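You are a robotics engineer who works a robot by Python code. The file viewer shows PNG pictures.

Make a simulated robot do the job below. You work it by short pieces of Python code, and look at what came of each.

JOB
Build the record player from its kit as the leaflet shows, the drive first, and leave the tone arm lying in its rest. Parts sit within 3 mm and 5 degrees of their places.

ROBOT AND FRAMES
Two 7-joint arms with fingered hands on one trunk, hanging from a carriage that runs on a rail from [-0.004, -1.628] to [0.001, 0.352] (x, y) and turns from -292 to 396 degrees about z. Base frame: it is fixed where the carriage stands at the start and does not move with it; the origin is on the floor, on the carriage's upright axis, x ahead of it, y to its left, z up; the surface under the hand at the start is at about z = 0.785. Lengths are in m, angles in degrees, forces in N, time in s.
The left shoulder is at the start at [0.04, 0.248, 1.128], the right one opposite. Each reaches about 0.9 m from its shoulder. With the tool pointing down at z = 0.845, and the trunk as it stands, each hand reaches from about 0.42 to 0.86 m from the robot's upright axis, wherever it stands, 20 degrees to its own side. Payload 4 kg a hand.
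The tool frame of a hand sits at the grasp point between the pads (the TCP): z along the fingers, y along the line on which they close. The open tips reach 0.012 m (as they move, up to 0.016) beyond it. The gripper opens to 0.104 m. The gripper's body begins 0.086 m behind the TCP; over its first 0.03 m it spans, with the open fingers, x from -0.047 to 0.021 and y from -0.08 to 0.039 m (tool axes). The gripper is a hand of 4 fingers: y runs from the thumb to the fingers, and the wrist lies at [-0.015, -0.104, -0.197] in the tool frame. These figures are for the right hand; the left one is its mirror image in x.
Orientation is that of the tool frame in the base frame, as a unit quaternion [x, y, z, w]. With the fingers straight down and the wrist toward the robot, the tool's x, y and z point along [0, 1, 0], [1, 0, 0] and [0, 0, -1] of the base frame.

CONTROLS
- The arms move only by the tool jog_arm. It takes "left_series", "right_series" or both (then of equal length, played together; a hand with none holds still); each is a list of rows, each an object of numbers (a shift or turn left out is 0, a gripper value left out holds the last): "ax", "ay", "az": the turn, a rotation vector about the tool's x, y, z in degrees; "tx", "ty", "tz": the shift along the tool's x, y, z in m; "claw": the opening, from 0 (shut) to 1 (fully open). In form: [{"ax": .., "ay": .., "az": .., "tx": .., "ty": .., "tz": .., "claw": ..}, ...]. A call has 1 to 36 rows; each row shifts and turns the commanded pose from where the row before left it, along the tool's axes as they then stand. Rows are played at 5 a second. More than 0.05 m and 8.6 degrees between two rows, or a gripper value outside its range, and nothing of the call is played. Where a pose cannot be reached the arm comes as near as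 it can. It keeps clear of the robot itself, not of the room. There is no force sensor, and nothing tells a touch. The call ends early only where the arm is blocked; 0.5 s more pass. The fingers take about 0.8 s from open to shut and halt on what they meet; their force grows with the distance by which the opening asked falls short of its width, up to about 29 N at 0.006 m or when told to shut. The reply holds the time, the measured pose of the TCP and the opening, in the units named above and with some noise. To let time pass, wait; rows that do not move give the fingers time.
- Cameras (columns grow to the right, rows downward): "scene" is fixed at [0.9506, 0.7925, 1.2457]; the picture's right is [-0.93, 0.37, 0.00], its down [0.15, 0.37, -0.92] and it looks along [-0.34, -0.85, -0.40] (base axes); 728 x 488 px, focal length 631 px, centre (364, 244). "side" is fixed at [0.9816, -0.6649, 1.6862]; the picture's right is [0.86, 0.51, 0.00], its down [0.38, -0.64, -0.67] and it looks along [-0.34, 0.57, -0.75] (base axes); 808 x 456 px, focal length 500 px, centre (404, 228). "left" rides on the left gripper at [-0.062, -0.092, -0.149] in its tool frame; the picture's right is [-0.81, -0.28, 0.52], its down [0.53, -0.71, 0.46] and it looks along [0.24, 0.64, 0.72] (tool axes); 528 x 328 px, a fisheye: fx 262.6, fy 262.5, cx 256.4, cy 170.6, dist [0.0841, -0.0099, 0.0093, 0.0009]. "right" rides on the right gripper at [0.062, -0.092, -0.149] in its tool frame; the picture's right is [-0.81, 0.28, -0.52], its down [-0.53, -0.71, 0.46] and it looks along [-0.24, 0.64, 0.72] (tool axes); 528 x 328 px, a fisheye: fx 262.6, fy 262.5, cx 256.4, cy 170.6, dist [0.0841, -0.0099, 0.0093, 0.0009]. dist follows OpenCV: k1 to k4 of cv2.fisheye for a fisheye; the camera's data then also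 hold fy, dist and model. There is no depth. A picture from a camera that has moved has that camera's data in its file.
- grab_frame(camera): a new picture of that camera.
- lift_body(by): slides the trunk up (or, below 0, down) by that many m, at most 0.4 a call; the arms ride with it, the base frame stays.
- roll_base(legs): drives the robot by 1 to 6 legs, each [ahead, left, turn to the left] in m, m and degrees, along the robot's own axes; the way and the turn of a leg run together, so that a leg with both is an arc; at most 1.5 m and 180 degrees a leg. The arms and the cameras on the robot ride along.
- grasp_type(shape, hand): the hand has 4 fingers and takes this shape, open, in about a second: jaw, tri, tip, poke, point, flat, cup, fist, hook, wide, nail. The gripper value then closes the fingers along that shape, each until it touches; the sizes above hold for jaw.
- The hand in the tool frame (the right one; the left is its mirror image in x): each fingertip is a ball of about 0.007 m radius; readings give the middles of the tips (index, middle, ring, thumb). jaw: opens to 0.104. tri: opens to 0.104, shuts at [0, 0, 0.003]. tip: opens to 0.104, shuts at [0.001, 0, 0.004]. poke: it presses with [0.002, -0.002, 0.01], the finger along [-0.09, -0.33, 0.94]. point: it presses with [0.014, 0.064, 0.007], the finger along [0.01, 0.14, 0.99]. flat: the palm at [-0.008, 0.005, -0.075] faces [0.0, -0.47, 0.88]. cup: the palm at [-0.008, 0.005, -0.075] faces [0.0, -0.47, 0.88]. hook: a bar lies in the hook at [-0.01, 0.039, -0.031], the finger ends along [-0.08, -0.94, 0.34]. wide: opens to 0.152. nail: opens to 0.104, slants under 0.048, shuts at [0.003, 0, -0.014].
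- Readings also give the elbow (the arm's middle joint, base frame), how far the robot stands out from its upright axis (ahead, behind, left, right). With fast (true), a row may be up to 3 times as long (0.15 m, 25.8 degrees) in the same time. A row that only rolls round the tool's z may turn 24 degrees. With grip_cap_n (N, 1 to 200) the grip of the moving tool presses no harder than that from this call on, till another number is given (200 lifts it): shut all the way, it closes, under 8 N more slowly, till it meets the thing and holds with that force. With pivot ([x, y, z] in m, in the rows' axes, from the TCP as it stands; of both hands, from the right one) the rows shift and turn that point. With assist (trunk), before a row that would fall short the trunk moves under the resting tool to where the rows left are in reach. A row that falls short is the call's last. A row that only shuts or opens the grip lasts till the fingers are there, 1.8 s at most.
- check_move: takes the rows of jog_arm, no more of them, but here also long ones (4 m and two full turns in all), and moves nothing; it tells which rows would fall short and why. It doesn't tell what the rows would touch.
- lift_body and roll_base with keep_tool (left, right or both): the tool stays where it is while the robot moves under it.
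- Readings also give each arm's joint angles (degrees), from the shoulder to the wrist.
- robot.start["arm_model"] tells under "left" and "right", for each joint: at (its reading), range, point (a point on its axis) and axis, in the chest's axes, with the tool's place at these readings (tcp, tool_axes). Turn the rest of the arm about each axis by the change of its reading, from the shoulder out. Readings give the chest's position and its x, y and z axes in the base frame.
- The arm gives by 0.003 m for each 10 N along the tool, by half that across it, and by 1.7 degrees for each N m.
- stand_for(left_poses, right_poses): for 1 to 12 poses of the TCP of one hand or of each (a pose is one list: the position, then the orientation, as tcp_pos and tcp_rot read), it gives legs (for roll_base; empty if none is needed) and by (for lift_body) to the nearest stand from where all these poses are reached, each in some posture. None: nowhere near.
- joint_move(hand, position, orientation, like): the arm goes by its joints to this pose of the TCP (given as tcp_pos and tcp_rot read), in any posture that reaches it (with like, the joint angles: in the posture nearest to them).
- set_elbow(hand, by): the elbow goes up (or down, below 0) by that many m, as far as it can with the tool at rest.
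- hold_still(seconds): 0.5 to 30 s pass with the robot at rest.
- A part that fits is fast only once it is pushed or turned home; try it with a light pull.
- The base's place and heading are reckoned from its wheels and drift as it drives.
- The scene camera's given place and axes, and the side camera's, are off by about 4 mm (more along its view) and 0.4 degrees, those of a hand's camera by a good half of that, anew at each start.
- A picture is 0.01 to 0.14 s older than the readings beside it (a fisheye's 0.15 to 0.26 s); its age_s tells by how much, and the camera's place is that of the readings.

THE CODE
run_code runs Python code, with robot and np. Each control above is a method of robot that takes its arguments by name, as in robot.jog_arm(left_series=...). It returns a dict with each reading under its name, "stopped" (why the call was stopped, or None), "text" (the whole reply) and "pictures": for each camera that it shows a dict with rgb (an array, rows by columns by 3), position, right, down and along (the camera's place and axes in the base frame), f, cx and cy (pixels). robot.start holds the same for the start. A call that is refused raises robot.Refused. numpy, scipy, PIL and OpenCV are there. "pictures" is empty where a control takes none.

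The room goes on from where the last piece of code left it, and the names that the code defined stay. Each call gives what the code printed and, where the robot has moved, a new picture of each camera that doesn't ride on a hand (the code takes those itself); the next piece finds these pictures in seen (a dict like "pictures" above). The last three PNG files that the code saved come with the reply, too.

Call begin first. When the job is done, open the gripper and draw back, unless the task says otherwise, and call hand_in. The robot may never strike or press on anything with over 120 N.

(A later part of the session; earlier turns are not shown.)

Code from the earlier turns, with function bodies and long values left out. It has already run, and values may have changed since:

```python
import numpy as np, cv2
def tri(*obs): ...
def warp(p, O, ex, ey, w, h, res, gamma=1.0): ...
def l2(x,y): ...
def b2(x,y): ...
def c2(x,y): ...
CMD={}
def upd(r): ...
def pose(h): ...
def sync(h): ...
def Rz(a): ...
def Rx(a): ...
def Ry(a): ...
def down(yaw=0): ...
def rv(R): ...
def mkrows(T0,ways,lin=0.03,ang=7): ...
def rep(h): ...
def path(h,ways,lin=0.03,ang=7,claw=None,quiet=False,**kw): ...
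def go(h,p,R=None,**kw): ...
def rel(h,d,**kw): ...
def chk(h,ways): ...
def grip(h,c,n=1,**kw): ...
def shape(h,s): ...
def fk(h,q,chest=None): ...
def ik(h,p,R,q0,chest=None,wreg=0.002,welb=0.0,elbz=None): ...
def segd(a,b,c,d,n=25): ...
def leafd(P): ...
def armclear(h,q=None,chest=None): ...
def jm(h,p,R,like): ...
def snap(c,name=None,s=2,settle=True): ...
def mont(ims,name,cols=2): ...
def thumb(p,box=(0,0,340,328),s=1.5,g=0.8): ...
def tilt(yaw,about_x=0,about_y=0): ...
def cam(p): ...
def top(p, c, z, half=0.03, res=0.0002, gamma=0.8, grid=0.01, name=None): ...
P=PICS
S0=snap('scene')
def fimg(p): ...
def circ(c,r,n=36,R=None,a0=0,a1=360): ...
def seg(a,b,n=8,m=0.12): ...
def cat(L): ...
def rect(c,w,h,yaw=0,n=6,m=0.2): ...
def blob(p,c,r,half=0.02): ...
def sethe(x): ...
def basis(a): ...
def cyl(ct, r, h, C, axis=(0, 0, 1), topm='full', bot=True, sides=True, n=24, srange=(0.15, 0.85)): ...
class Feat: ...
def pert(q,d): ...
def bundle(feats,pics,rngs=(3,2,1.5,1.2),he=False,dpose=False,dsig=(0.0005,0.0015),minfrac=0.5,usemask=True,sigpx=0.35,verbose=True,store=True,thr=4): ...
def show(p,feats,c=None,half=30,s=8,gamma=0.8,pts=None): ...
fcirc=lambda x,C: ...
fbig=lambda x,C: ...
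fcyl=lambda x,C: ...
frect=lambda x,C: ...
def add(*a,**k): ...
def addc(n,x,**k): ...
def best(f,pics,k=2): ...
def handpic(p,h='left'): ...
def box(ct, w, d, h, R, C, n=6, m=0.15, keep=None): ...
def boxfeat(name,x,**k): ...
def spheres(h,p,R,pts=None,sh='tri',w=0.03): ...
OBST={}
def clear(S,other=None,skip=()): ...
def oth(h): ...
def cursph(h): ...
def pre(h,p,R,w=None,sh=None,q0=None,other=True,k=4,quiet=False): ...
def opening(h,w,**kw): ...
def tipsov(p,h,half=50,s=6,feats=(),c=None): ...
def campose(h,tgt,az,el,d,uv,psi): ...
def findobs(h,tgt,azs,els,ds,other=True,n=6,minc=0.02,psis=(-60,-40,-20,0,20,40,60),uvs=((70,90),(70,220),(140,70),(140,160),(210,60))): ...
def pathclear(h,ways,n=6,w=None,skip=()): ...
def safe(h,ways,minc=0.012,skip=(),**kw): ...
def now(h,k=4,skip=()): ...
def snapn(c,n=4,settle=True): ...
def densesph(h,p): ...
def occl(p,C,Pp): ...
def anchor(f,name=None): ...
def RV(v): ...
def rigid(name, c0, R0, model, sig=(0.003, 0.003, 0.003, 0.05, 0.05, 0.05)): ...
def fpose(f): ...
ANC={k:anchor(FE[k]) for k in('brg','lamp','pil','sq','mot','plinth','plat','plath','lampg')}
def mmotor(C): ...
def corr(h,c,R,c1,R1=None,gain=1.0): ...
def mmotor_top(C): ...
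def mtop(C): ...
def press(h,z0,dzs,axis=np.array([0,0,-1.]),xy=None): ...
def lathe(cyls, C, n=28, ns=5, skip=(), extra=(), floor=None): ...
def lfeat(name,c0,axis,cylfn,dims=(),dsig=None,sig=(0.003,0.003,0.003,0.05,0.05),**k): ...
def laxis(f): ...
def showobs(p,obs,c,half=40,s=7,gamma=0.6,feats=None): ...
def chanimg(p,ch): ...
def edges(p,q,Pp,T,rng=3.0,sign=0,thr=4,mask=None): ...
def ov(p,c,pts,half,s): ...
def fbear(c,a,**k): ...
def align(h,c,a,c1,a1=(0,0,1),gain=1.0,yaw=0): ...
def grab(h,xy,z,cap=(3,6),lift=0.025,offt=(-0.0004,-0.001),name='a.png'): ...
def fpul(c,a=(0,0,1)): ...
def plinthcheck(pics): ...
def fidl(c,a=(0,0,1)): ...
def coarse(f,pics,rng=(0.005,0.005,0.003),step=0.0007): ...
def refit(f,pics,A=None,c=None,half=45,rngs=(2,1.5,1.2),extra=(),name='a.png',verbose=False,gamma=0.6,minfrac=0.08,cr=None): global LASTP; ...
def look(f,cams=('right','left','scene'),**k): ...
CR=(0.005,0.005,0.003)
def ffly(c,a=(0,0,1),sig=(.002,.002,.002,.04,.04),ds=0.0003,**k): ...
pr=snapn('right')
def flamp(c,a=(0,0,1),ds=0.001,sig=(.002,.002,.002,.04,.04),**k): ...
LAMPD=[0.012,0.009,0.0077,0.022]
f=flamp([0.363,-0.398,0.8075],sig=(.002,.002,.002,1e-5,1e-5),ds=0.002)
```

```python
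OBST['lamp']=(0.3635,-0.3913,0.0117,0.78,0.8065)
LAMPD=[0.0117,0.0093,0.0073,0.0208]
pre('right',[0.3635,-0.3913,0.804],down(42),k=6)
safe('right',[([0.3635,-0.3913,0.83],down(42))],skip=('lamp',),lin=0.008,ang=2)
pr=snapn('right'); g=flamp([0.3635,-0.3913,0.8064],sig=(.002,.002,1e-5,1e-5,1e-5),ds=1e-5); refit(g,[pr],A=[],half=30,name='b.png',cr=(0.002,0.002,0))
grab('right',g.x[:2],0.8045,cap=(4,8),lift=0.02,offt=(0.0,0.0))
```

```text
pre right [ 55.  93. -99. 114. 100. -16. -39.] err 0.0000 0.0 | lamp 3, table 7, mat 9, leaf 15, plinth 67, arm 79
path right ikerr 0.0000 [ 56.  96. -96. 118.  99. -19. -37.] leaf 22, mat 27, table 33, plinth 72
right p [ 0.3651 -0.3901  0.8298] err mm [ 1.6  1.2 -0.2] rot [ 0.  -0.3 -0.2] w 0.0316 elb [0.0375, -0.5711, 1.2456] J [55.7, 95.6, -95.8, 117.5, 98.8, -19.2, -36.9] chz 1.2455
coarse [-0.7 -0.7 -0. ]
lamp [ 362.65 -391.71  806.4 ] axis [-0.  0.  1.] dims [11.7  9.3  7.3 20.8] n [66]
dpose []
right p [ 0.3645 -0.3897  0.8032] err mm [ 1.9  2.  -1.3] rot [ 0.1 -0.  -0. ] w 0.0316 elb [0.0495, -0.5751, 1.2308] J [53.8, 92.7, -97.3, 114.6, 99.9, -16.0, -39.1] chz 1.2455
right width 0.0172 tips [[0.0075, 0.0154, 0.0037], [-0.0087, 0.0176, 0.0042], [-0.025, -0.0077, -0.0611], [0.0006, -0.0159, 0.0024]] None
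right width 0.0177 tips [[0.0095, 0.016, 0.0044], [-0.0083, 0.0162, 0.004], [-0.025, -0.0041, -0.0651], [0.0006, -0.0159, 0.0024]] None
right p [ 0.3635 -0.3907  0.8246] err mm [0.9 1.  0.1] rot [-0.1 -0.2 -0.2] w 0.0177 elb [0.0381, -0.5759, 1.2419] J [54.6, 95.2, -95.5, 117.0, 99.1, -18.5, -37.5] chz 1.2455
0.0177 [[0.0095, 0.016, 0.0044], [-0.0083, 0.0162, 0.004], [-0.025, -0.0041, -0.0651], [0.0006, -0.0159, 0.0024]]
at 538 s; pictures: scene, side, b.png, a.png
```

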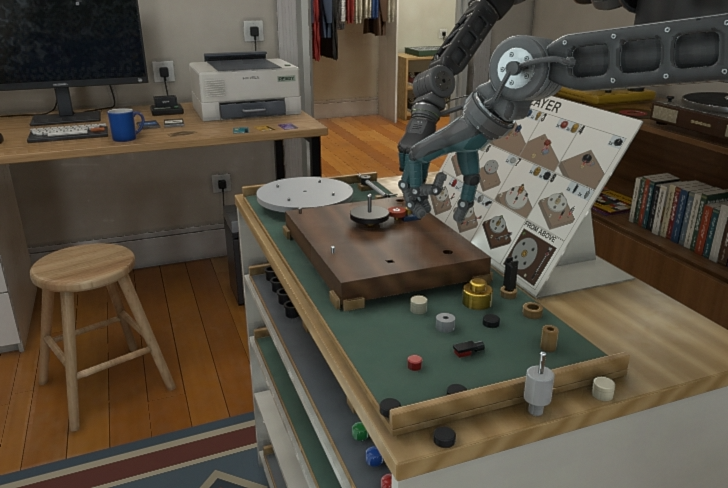

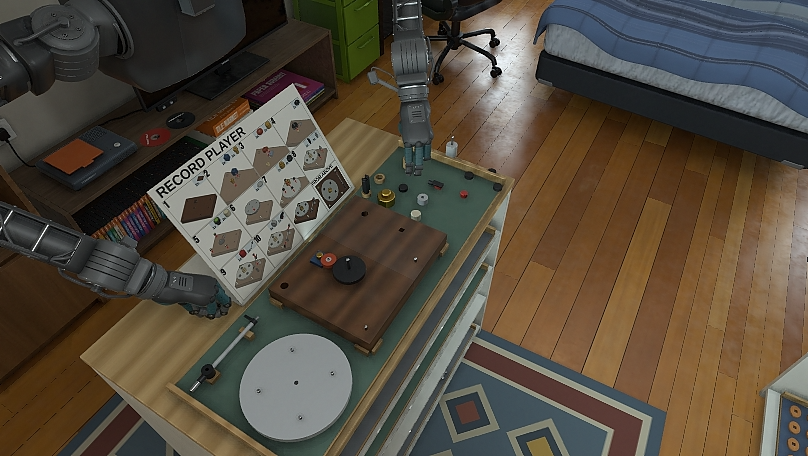

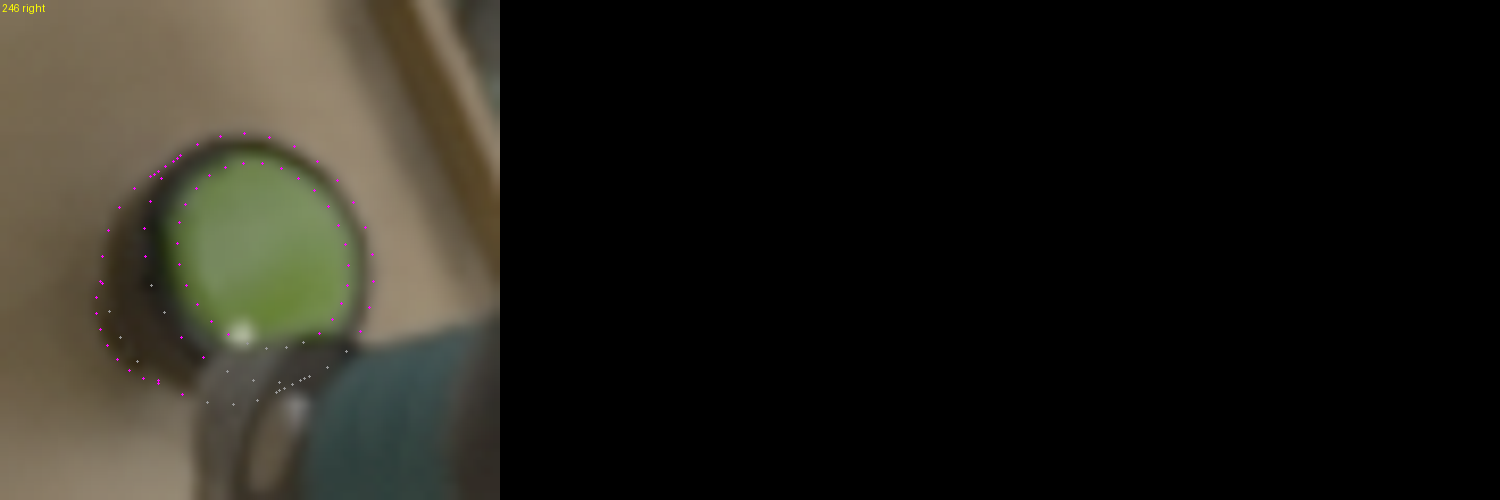

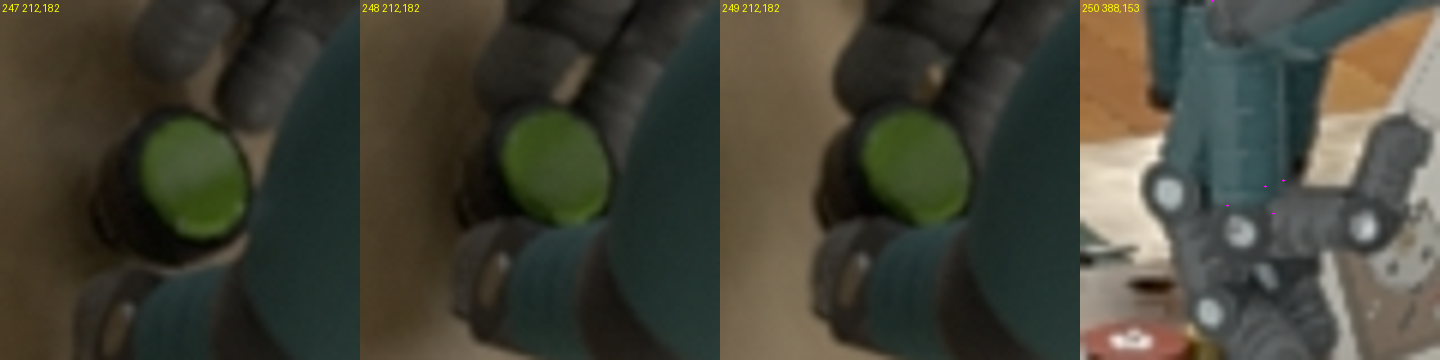

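```python
del OBST['lamp']
LH=np.array([0.46219,-0.27082,0.8385])
safe('right',[([0.368,-0.395,0.86],None,0.008),([0.43,-0.385,0.885],None),([0.4615,-0.2715,0.885],down(30)),([0.4615,-0.2715,0.864],None,0.005)],minc=0.010,lin=0.012,ang=3); now('right')
shape('left','fist')
OP=findobs('left',LH+[0,0,0.012],(65,80,95),(20,28),(0.19,0.23),minc=0.02,psis=(0,15,30,45,60,75),n=8)
```

```text
path right ikerr 0.0000 [ 58.  76. -87. 119.  52. -36.  28.] plinth 14, leaf 24, mat 30, table 33
right p [ 0.4627 -0.271   0.8649] err mm [1.2 0.5 0.9] rot [-0.1 -0.1 -0. ] w 0.0155 elb [0.1374, -0.5553, 1.1929] J [56.0, 75.4, -84.5, 118.8, 51.2, -35.9, 27.6] chz 1.2499
now right plinth 14, motor 44, leaf 51, idler 54
left fist 0.0 [[-0.0063, -0.0061, -0.0549], [0.0102, -0.0066, -0.0569], [0.0252, -0.0107, -0.0565], [-0.021, 0.0211, -0.02]] None
0 (80, 28, 0.19, (443, 90), 60) [ 0.5946 -0.2611  0.9273] [  77.   -5. -116.   53.   47.   22.    8.] other 37, flypin 38, fly 61
1 (95, 28, 0.23, (443, 220), 45) [ 0.563  -0.2116  0.9366] [  69.   10. -103.   70.   58.   20.   13.] flypin 42, other 52, fly 65
2 (80, 28, 0.23, (443, 90), 60) [ 0.6008 -0.2263  0.9461] [  80.    2. -115.   61.   47.   21.    8.] flypin 51, other 62, fly 80
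3 (95, 20, 0.23, (443, 220), 60) [ 0.5457 -0.2103  0.9528] [  67.   11. -104.   68.   49.   35.    8.] other 44, flypin 52, plinth 61
4 (80, 20, 0.23, (443, 220), 60) [ 0.5585 -0.234   0.9528] [  71.   -6. -118.   38.   41.   58.   33.] flypin 40, other 44, plinth 61
5 (80, 28, 0.23, (443, 90), 75) [ 0.5805 -0.2378  0.9739] [  79.    4. -111.   65.   42.   25.   -4.] other 45, flypin 71, plinth 93
6 (80, 20, 0.23, (443, 90), 75) [ 0.5834 -0.2213  0.9653] [  73.    6. -108.   62.   42.   33.   -7.] other 53, flypin 56, plinth 62
7 (65, 28, 0.23, (443, 90), 75) [ 0.585  -0.2695  0.9739] [  79.  -13. -125.   33.   34.   53.   16.] other 42, flypin 77, fly 89
at 546 s; pictures: scene, side
```

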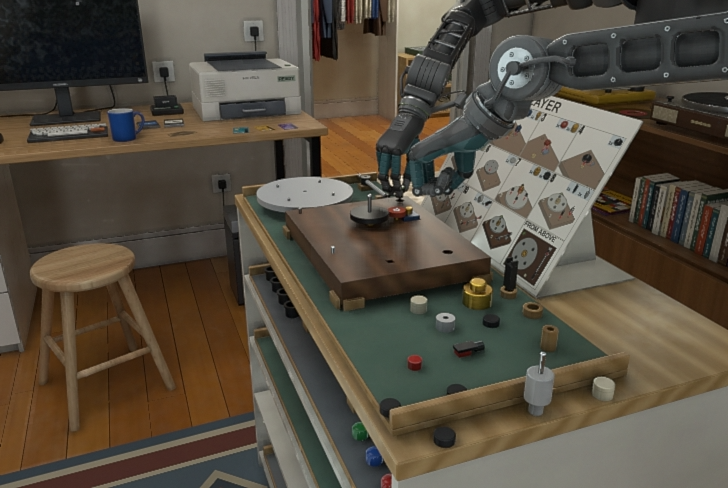

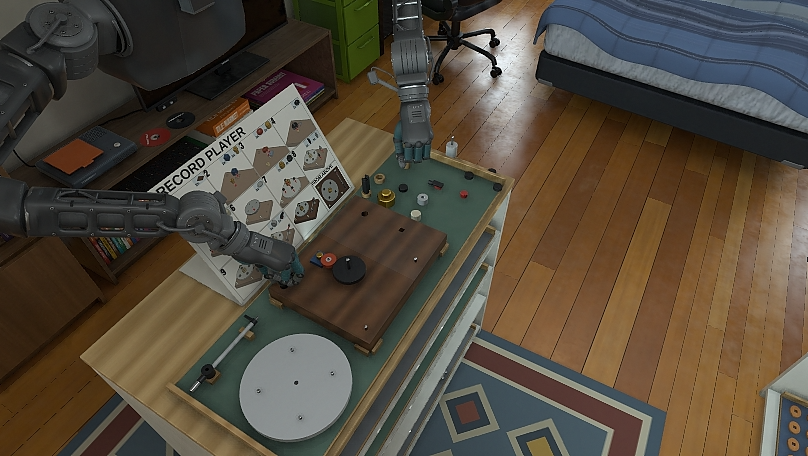

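```python
exec(open('lib9.py').read().replace("abs(s[0][5])>15","s[0][5]<-14").replace("C[:40]","C[:120]"))
OP=findobs('left',LH+[0,0,0.012],(50,65,80),(28,36),(0.20,0.24),minc=0.02,psis=(0,15,30,45),n=8)
```

```text
0 (80, 36, 0.24, (443, 90), 45) [ 0.6124 -0.2134  0.9321] [ 62.   3. -77.  61.  94. -24. -64.] flypin 53, fly 77, other 78
1 (80, 28, 0.24, (443, 90), 45) [ 0.6142 -0.203   0.9198] [ 51.   2. -63.  59. 101. -27. -82.] flypin 41, fly 61, bearing 75
2 (80, 36, 0.24, (443, 220), 45) [ 0.5741 -0.244   0.9486] [ 51.  -6. -54.  49. 112. -44. -86.] other 51, leaf 51, flypin 55
3 (80, 36, 0.2, (443, 90), 45) [ 0.6068 -0.2452  0.9086] [ 59.  -4. -75.  53.  95. -23. -69.] flypin 32, other 55, fly 55
4 (80, 28, 0.24, (443, 220), 45) [ 0.5764 -0.231   0.9413] [ 46.  -8. -46.  45. 118. -49. -97.] leaf 38, flypin 40, other 59
5 (80, 36, 0.24, (373, 70), 45) [ 0.5944 -0.2222  0.9211] [ 66.   0. -82.  59.  93. -31. -74.] flypin 44, other 48, fly 64
6 (80, 36, 0.24, (443, 220), 30) [ 0.5869 -0.2289  0.9251] [ 50.  -4. -57.  50. 110. -37. -70.] flypin 36, leaf 61, fly 66
7 (80, 36, 0.24, (443, 90), 30) [ 0.6159 -0.1923  0.9027] [ 65.   3. -84.  58.  91. -24. -42.] flypin 35, fly 51, bearing 67
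at 546 s; pictures: none, as the robot has not moved
```

```python
p_,R_=OP[0]
safe('left',[(p_+[0.0,0.12,0.03],R_),(p_,R_)],minc=0.03); now('left')
ANC['fly']=anchor(ffly([0.56298,-0.1790,0.85975],floor=-0.0101),'Afly')
AA=[ANC[k] for k in('lamp','pil','sq','plinth','kpin1','kpin2','idler2','fly','plat','plath')]
f=flamp(LH+[0,0,0.0275],ds=0.0003); look(f,cams=('left','right','scene'),half=36,c=LH+[0,0,0.014],cr=CR);
```

```text
path left ikerr 0.0000 [ 64.   3. -82.  61. 100. -21. -65.] flypin 53, fly 77, other 78, bearing 91
left p [ 0.6149 -0.2141  0.9344] err mm [ 2.5 -0.7  2.3] rot [0.  0.2 0.1] w 0.0959 elb [0.3352, 0.2365, 1.117] J [65.9, 3.2, -83.6, 60.2, 102.5, -20.8, -65.2] chz 1.2479
now left flypin 53, fly 77, other 78, bearing 91
coarse [ 0.7 -0.7  0.7]
lamp [ 463.1  -271.13  866.93] axis [0.0238 0.0474 0.9986] dims [11.02  9.61  7.52 20.82] n [52, 54, 44]
dpose [('left', [2.1, -0.3, 1.2, 0.6, 5.1, 0.8]), ('right', [0.1, 0.4, 1.1, -2.1, -1.9, -1.2])]
at 549 s; pictures: scene, side, a.png
```

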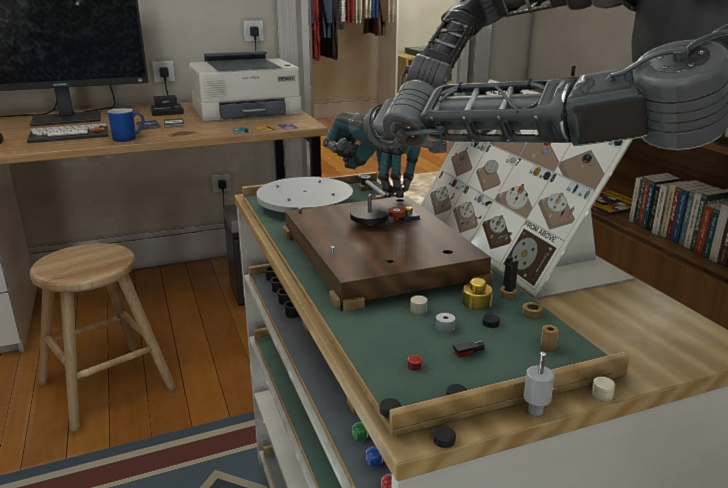

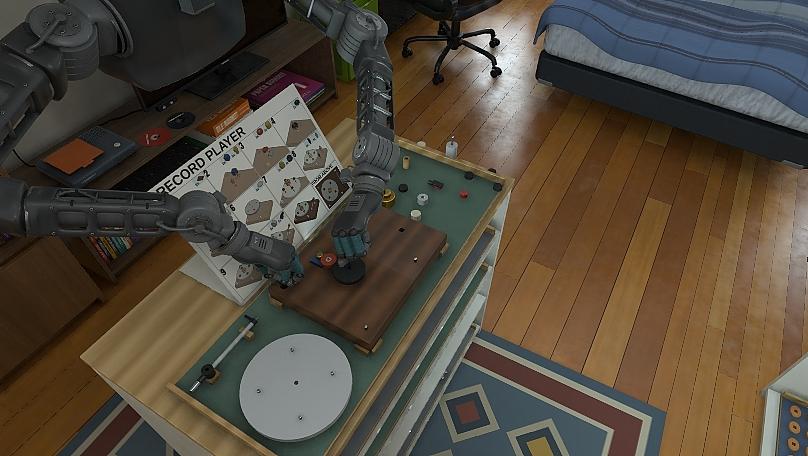

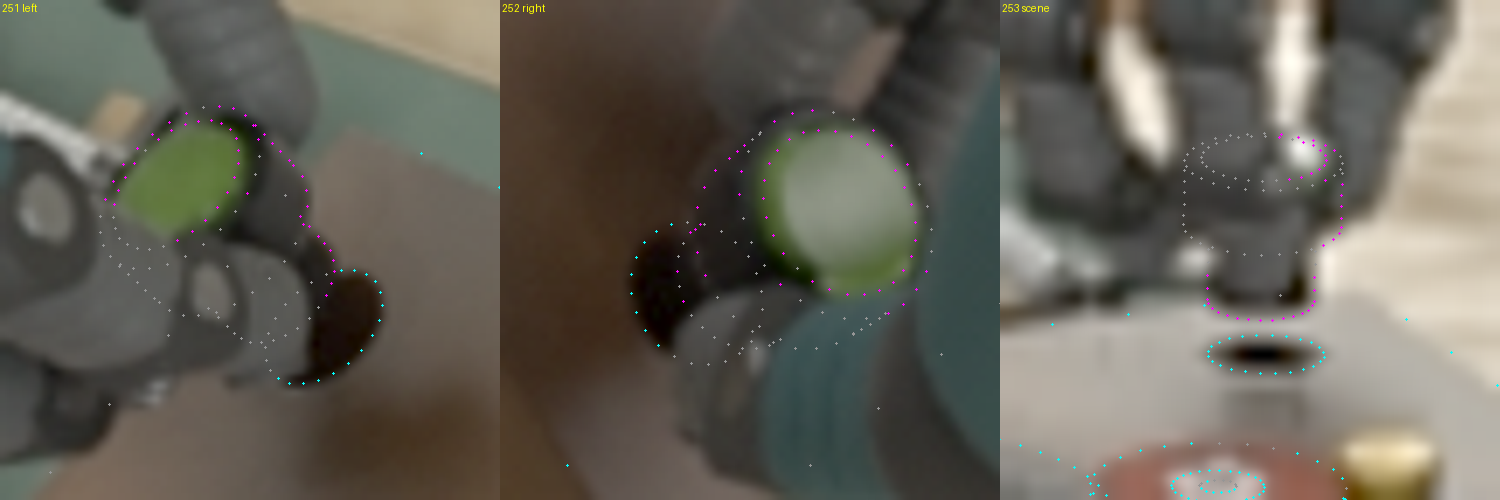

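```python
cb=np.array([0.4628,-0.2715,0.8461])
safe('right',[align('right',cb,np.array([0,0,1.]),LH+[0,0,0.003],yaw=-25)],minc=0.006,lin=0.003,ang=3); now('right')
LAMPD=[0.0113,0.0095,0.0075,0.0208]
f=flamp(LH+[0,0,0.024],ds=0.0002,sig=(.002,.002,.002,.015,.015)); look(f,cams=('left','right','scene'),half=36,c=LH+[0,0,0.014],cr=(0.003,0.003,0.002));
a=laxis(f); cb=f.x[:3]-a*0.0208; print((cb-LH)*1000)
```

```text
path right ikerr 0.0000 [ 53.  72. -83. 124.  29. -53.  66.] plinth 9, leaf 23, motor 45, mat 52
right p [ 0.4625 -0.2702  0.861 ] err mm [1.5 0.1 1.6] rot [ 0.   0.  -0.2] w 0.0163 elb [0.1407, -0.5482, 1.1743] J [51.8, 72.3, -82.0, 123.5, 29.1, -52.5, 66.2] chz 1.2479
now right plinth 9, leaf 23, motor 51, mat 52
coarse [ 0.7  0.  -0.7]
lamp [ 462.88 -270.25  862.37] axis [0.0094 0.0095 0.9999] dims [10.9   9.6   7.53 20.82] n [65, 52, 67]
dpose [('left', [2.1, 0.1, 1.2, 0.6, 5.0, 1.2]), ('right', [0.4, 0.5, 1.1, 3.6, -1.7, -4.8])]
[0.4945 0.3681 3.0718]
at 552 s; pictures: scene, side, a.png
```

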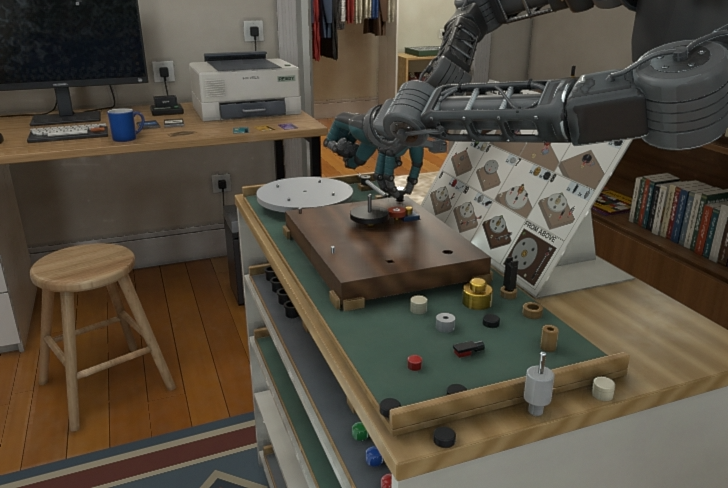

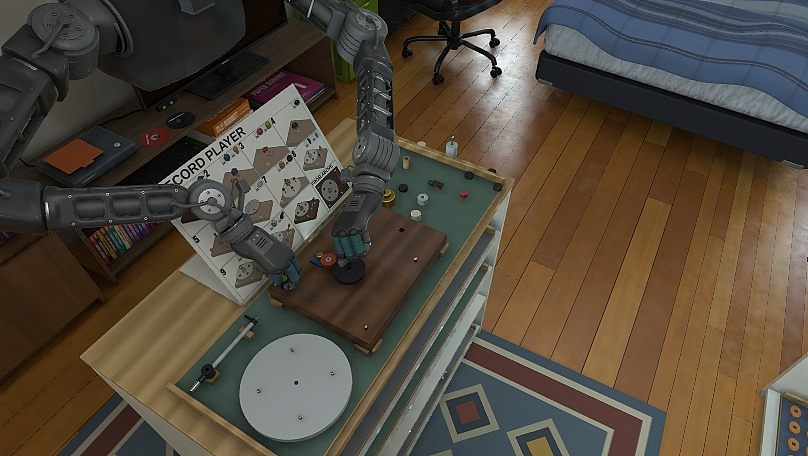

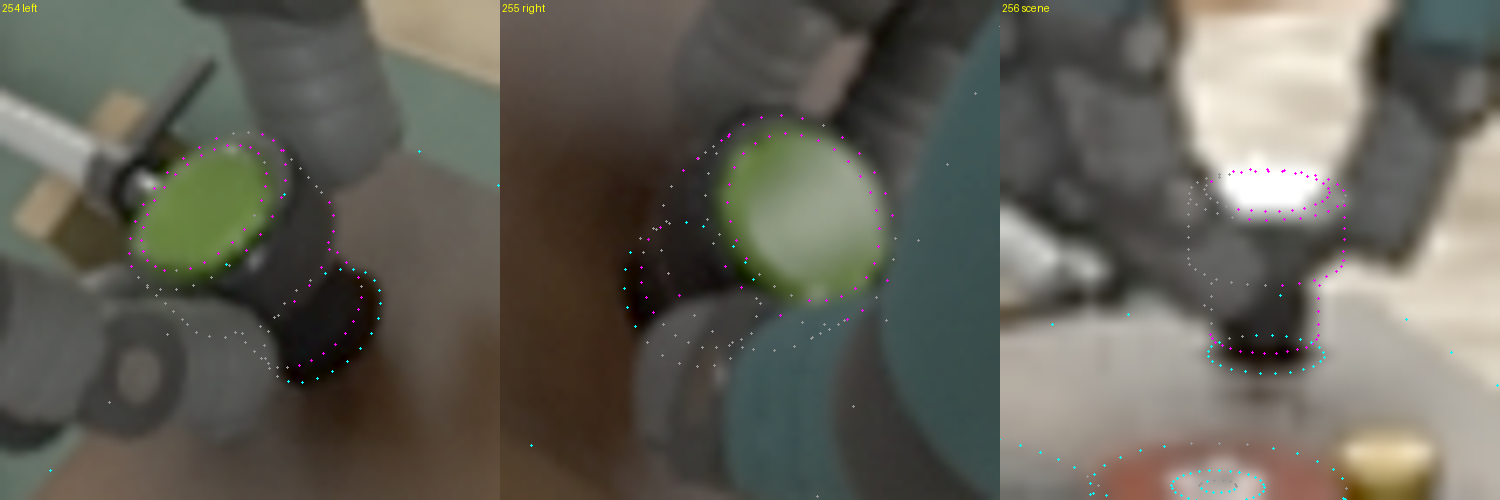

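```python
import time
import glob,os
import ast
DEFS={}
for f in sorted(glob.glob('lib*.py'),key=os.path.getmtime):
    src=open(f).read()
    try: t=ast.parse(src)
    except Exception as e: print(f,e); continue
    for nd in t.body:
        if isinstance(nd,(ast.FunctionDef,ast.ClassDef)): DEFS[nd.name]=ast.get_source_segment(src,nd)
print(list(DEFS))
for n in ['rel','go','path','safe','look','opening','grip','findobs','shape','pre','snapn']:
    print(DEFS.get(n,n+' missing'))
```

```text
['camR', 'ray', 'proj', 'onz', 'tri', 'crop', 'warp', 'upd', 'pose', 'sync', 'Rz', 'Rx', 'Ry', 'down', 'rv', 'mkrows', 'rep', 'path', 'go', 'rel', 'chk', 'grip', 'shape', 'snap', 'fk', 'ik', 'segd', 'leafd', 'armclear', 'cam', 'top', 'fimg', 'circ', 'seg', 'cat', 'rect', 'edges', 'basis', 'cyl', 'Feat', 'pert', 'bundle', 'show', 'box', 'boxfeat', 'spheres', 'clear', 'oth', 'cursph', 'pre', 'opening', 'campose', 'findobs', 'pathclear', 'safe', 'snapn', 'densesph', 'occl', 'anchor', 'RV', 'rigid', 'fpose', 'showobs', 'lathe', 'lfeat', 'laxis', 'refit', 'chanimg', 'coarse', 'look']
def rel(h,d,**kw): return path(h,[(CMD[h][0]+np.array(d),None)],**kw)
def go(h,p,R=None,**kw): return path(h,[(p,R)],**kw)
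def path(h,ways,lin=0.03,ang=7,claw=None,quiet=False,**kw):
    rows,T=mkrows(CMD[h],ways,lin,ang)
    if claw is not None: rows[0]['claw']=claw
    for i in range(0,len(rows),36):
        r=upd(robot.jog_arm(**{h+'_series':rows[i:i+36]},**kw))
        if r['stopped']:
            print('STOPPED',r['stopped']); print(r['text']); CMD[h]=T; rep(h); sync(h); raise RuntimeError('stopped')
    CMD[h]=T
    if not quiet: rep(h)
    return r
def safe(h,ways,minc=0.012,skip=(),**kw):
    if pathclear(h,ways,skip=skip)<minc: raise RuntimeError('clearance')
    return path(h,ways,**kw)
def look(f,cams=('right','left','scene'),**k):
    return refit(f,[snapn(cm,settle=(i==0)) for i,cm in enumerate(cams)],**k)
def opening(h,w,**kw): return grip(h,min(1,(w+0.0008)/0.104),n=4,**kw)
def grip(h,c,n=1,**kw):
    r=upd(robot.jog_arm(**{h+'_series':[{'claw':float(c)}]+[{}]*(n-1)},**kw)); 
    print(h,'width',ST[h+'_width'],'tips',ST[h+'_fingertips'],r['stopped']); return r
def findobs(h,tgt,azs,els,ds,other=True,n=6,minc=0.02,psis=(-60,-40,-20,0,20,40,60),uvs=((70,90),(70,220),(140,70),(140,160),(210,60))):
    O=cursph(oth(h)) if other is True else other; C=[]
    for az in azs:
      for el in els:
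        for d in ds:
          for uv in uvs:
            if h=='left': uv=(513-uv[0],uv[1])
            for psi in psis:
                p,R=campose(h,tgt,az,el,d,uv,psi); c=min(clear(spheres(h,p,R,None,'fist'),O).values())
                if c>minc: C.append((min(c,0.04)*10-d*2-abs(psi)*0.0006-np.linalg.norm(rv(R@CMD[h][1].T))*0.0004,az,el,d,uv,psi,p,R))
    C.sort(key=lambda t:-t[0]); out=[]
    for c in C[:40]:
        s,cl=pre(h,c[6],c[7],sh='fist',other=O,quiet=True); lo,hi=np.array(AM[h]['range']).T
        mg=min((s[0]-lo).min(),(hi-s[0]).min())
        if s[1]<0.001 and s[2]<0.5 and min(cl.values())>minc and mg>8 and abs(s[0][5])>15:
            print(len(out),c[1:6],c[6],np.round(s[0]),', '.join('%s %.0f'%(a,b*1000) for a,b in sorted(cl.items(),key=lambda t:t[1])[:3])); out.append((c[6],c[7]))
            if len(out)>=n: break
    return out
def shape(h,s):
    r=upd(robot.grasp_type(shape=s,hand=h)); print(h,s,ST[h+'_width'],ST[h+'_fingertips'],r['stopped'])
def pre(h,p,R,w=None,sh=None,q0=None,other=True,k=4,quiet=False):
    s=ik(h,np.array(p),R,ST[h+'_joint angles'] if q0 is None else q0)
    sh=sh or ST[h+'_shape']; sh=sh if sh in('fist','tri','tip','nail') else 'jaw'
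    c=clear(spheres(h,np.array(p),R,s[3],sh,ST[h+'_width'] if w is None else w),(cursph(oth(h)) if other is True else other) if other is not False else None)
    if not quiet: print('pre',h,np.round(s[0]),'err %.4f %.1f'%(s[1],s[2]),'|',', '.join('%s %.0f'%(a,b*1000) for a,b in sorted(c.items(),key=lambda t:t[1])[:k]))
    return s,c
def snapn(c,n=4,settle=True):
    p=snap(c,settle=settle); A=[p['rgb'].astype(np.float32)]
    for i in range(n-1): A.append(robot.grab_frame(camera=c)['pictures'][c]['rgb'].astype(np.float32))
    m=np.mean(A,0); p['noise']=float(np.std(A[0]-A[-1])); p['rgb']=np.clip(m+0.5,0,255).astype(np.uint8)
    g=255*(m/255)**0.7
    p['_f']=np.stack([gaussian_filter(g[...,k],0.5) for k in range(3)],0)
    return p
at 552 s; pictures: none, as the robot has not moved
```

```python
print(CMD['right'][0], LH, LAMPD, CR)
rel('right',[-0.0005,-0.0004,0],lin=0.001)
rel('right',[0,0,-0.005],lin=0.001)
f=flamp(LH+[0,0,0.0115+0.0031-0.005]) if False else None
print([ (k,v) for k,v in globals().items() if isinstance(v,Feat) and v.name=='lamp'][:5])
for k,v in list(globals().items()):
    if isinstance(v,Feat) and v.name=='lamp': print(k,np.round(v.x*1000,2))
```

```text
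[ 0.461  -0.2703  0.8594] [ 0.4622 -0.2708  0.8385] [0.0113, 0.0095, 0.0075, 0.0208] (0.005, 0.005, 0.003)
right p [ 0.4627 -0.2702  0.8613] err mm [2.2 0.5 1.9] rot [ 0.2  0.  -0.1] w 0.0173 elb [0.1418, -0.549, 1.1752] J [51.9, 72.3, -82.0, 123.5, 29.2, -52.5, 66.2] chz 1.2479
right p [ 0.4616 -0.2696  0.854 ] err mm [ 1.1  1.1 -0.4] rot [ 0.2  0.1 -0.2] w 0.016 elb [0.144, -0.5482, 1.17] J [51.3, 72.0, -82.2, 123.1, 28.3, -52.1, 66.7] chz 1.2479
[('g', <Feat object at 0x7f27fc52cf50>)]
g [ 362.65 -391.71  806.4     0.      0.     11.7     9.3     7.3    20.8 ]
at 554 s; pictures: scene, side
```

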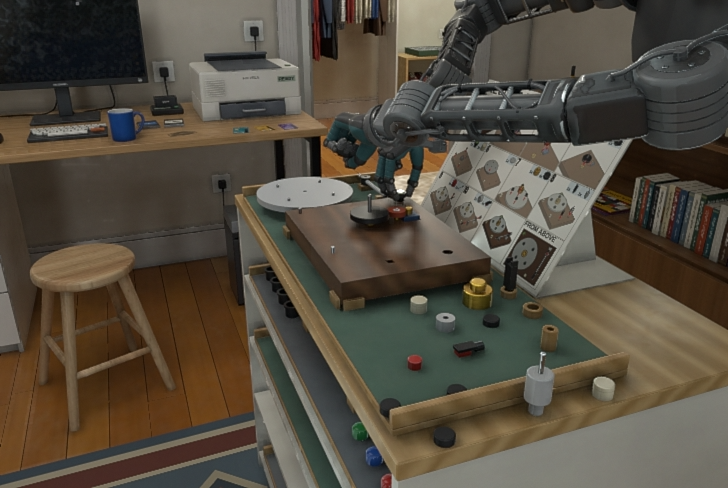

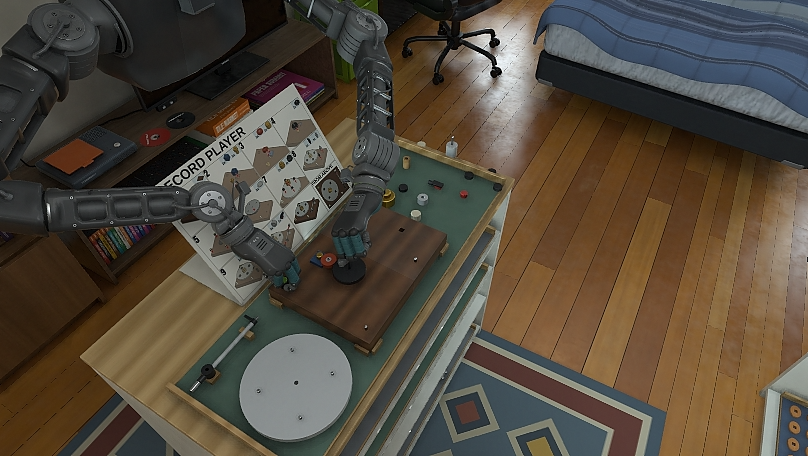

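```python
f=flamp(LH+[0,0,0.0208+0.0031-0.005])
look(f,cams=('left','right','scene'),half=40); print((f.x[:3]-laxis(f)*f.x[8]-LH)*1000)
```

```text
lamp [ 462.24 -270.78  857.11] axis [ 0.0375 -0.0364  0.9986] dims [11.31 10.97  7.07 20.11] n [66, 52, 69]
dpose [('left', [2.1, -0.0, 1.1, 0.6, 4.5, 1.1]), ('right', [0.1, 0.9, 0.6, 3.3, 1.2, -4.9])]
[-0.7016  0.7733 -1.4692]
at 554 s; pictures: scene, side, a.png
```

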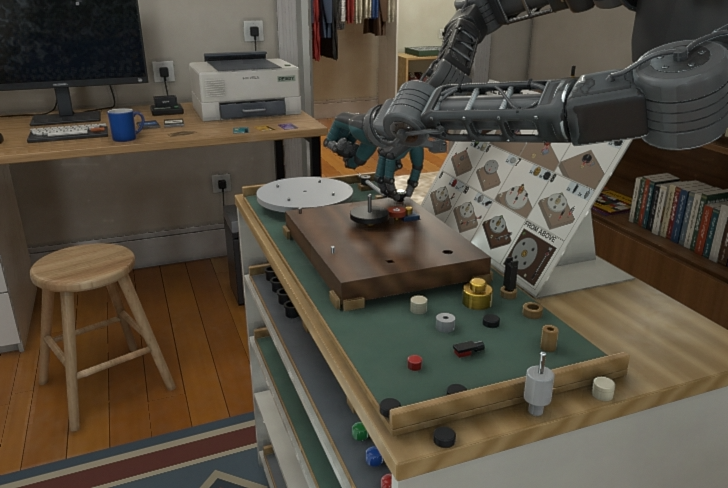

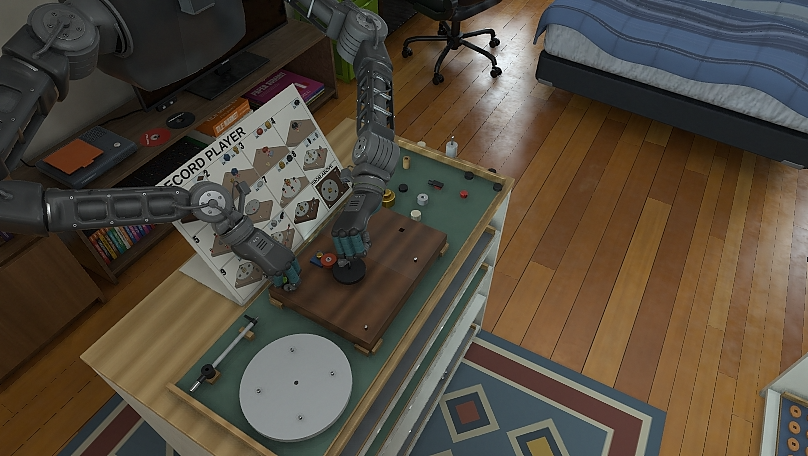

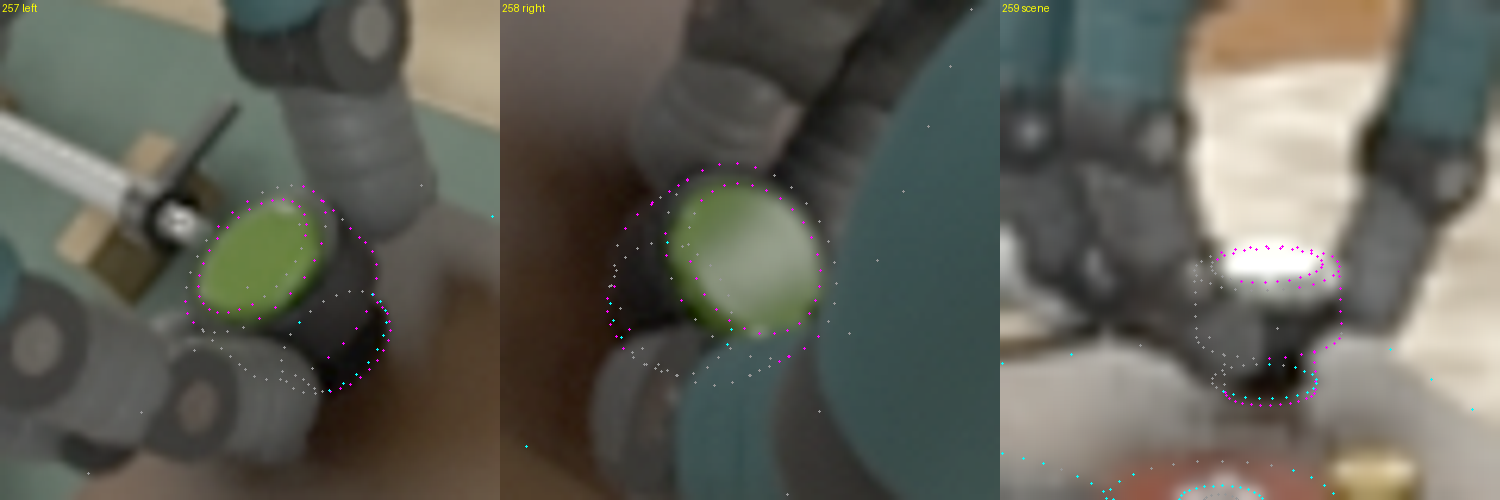

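```python
rel('right',[0,0,-0.0033],lin=0.001)
f=flamp(LH+[0,0,0.0153],ds=0.0003)
look(f,cams=('left','right','scene'),half=40,name='a.png')
opening('right',0.024); opening('right',0.030)
f=flamp(LH+[0,0,0.0105],ds=0.0005)
look(f,cams=('left','right','scene'),half=40,name='b.png',cr=(0.001,0.001,0.005))
```

```text
right p [ 0.4608 -0.2698  0.8523] err mm [0.3 0.9 1.2] rot [ 0.2 -0.1 -0.1] w 0.0175 elb [0.1461, -0.5487, 1.1699] J [51.0, 71.8, -82.2, 122.8, 27.9, -51.9, 66.8] chz 1.2479
lamp [ 462.24 -270.84  853.58] axis [0.002  0.0511 0.9987] dims [10.96  9.95  7.4  20.7 ] n [58, 48, 67]
dpose [('left', [2.1, -0.0, 1.1, 0.6, 4.2, 1.3]), ('right', [0.2, 0.9, 1.0, 3.8, 0.4, -4.8])]
right width 0.024 tips [[0.0089, 0.0193, 0.0036], [-0.0095, 0.0196, 0.0036], [-0.0251, -0.0068, -0.0563], [0.0004, -0.0199, 0.0033]] None
right width 0.0291 tips [[0.0088, 0.0224, 0.0037], [-0.0097, 0.0229, 0.0037], [-0.025, -0.0067, -0.0552], [-0.0009, -0.0228, 0.0033]] None
coarse [ 0.  -0.7 -1.4]
lamp [ 462.47 -271.87  847.28] axis [ 0.019  -0.0608  0.998 ] dims [11.41 10.22  7.59 21.24] n [80, 71, 59]
dpose [('left', [2.1, -0.0, 1.2, 0.7, 4.0, 1.1]), ('right', [0.0, 0.8, 1.2, 3.5, 0.7, -5.0])]
at 559 s; pictures: scene, side, a.png, b.png
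```

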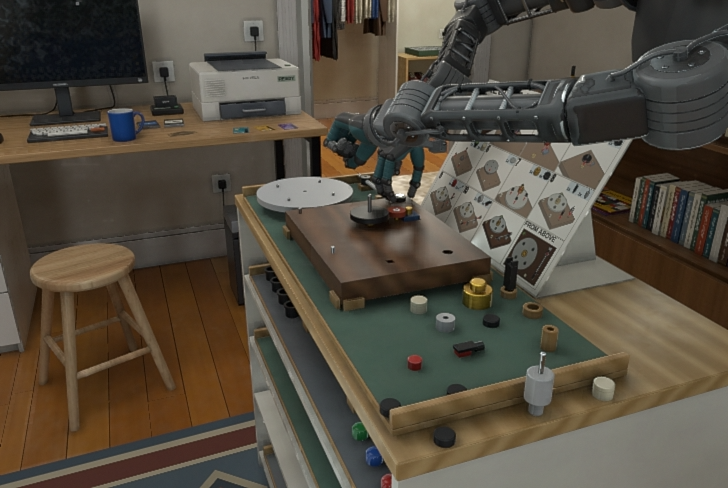

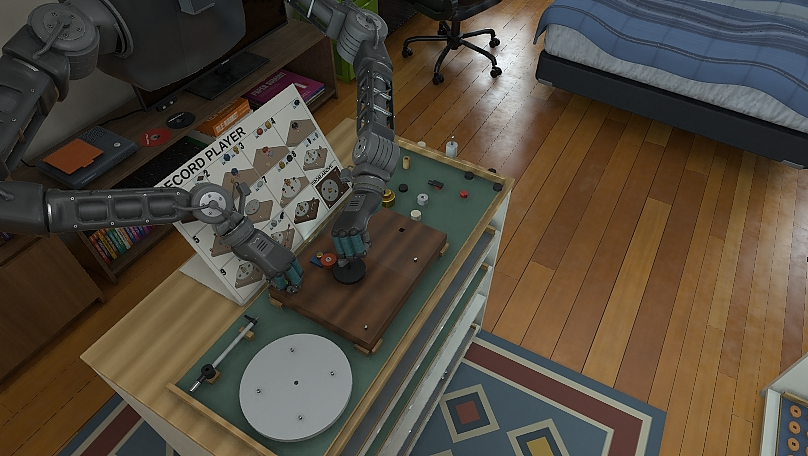

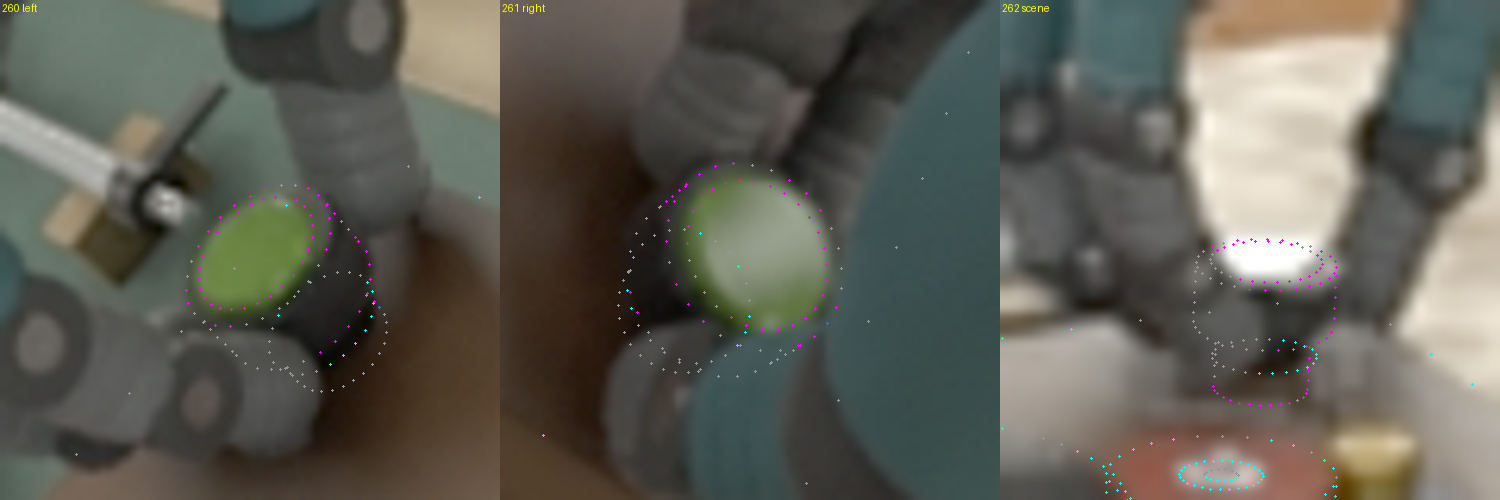

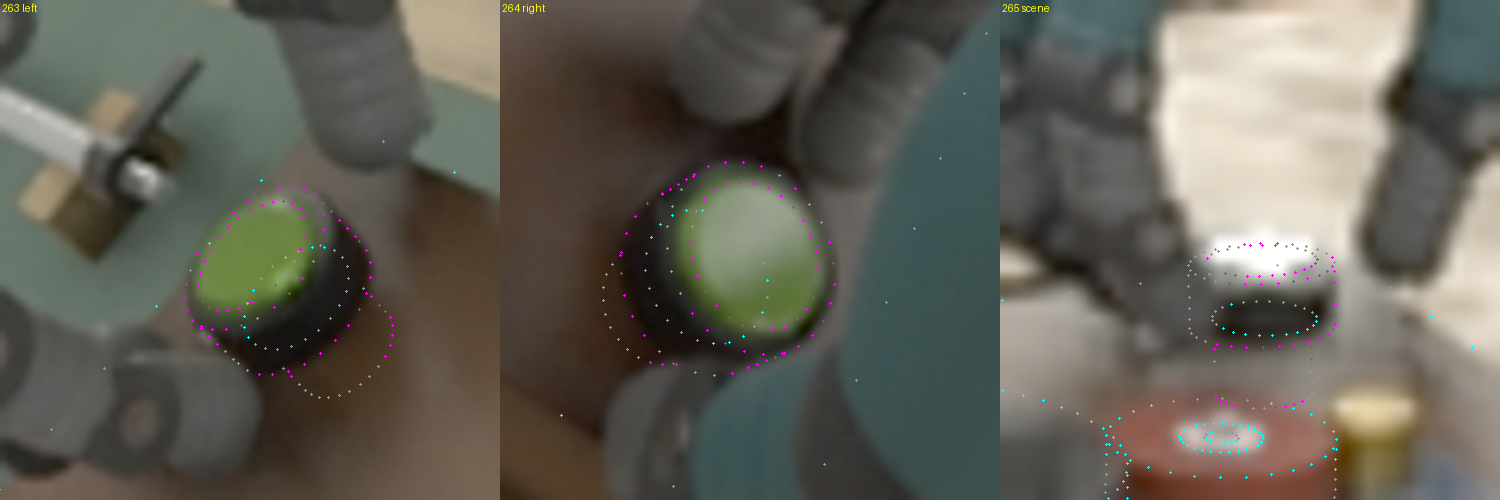

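```python
rel('right',[0,0,0.028],lin=0.008)
grip('right',0.1,n=3); grip('right',0,n=3,grip_cap_n=8)
go('right',[0.4620,-0.2712,0.866],lin=0.005)
press('right',0.862,[0,0.002,0.004,0.006,0.008])
ps=[snapn('left',2),snapn('scene',2)]
mont([show(p,[],c=LH+[0,0,0.01],half=40 if p['cam']=='left' else 20,s=6 if p['cam']=='left' else 12) for p in ps],'a.png',2)
rel('right',[0,0,0.03],lin=0.006)
```

```text
right p [ 0.4605 -0.2702  0.8801] err mm [-0.   0.5  1. ] rot [ 0.1  0.1 -0.2] w 0.0291 elb [0.1379, -0.5512, 1.1816] J [53.0, 73.8, -80.4, 125.6, 32.0, -54.1, 64.6] chz 1.2479
right width 0.0101 tips [[0.0082, 0.0123, 0.0042], [-0.0084, 0.0122, 0.0038], [-0.025, -0.0067, -0.0552], [-0.0002, -0.0119, 0.0028]] None
right width 0.0001 tips [[0.009, 0.0038, 0.0042], [-0.0095, 0.0029, 0.0043], [-0.0256, -0.0071, -0.06], [0.0002, -0.0029, 0.0022]] None
right p [ 0.4634 -0.2709  0.8665] err mm [1.4 0.3 0.5] rot [ 0.2  0.2 -0.1] w 0.0001 elb [0.1415, -0.5486, 1.1774] J [54.4, 72.9, -83.7, 124.1, 30.4, -52.6, 66.0] chz 1.2466
dz 0.0 err [ 1.6 -0.1  0.6] fk [0.8 0.7 0.1] rot [ 0.2  0.2 -0.1] tips [[9.0, 3.8, 4.2], [-9.5, 2.9, 4.3], [0.2, -2.9, 2.2]] w 0.0001
dz 2.0 err [-0.1  1.5  1.2] fk [1.3 0.5 1.4] rot [ 0.2  0.2 -0.1] tips [[9.0, 3.8, 4.2], [-9.5, 2.9, 4.3], [0.3, -3.8, 2.3]] w 0.0001
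dz 4.0 err [0.2 1.9 3.2] fk [2.4 0.  4.1] rot [ 0.2  0.1 -0.1] tips [[9.0, 3.8, 4.2], [-9.9, 1.8, 3.7], [0.3, -3.8, 2.3]] w 0.0001
dz 6.0 err [1.2 0.8 5.4] fk [1.8 0.1 4.9] rot [ 0.2  0.1 -0.1] tips [[9.0, 3.8, 4.2], [-9.9, 1.8, 3.7], [0.3, -3.8, 2.3]] w 0.0001
dz 8.0 err [1.2 0.8 7.4] fk [1.8 0.6 6.6] rot [ 0.3  0.  -0.1] tips [[9.0, 3.8, 4.2], [-9.9, 1.8, 3.7], [0.3, -3.8, 2.3]] w 0.0001
right p [ 0.4638 -0.2714  0.8853] err mm [ 1.8 -0.2  1.3] rot [ 0.2  0.1 -0.2] w 0.0001 elb [0.1393, -0.5547, 1.1849] J [55.4, 73.9, -82.0, 125.8, 33.0, -54.3, 64.5] chz 1.247
at 571 s; pictures: scene, side, a.png
```

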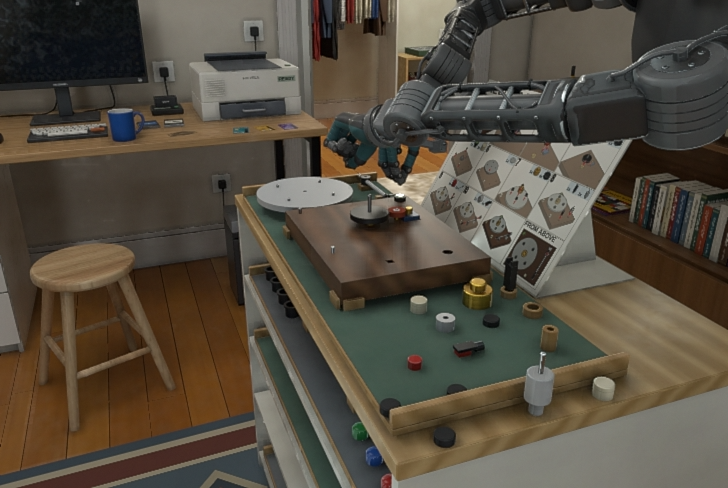

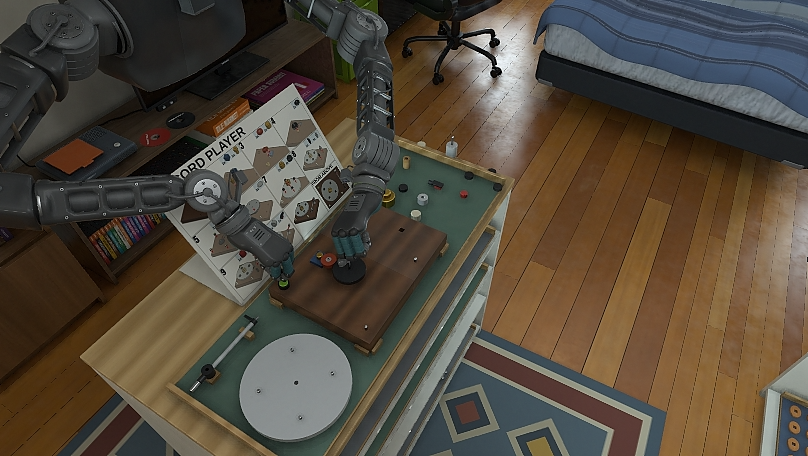

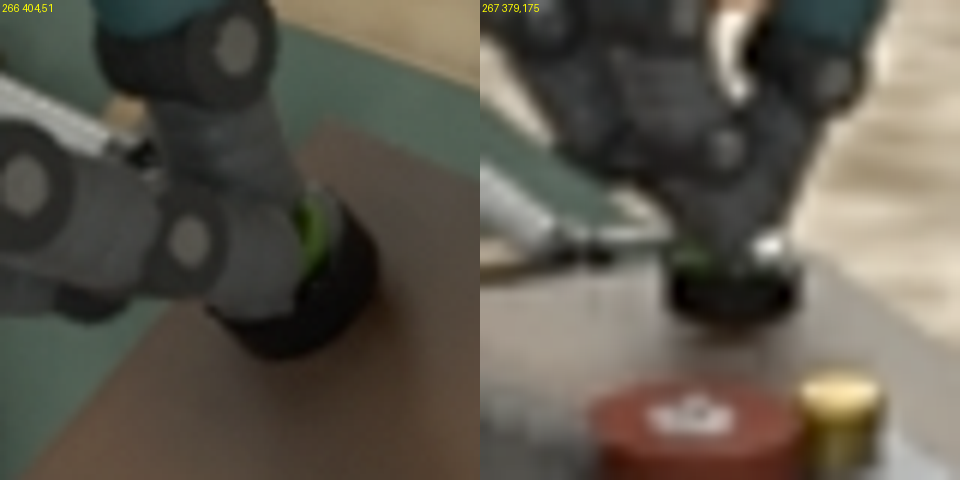

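```python
rel('right',[0.01,0,0.025],lin=0.01)
f=flamp(LH+[0,0,0.0095],ds=0.0005,floor=-0.0097)
AA[:]=[a for a in AA if a.name not in('Alamp',)]; print([a.name for a in AA])
look(f,cams=('left','right','scene'),half=30,name='a.png'); FLAMP=f
```

```text
right p [ 0.4733 -0.2716  0.9094] err mm [ 1.3 -0.4  0.4] rot [ 0.2  0.1 -0.2] w 0.0001 elb [0.1436, -0.5523, 1.1906] J [57.7, 74.2, -80.0, 126.2, 37.7, -56.2, 61.7] chz 1.247
['Apil', 'Asq', 'Aplinth', 'Akpin1', 'Akpin2', 'Aidler2', 'Afly', 'Aplat', 'Aplath']
lamp [ 462.46 -270.93  847.87] axis [0.0267 0.0395 0.9989] dims [11.91  9.31  7.5  20.8 ] n [68, 80, 73]
dpose [('left', [1.9, -0.2, 1.0, 0.5, 3.9, 1.2]), ('right', [0.6, 0.2, 0.9, 4.0, -0.7, -3.8])]
at 572 s; pictures: scene, side, a.png
```

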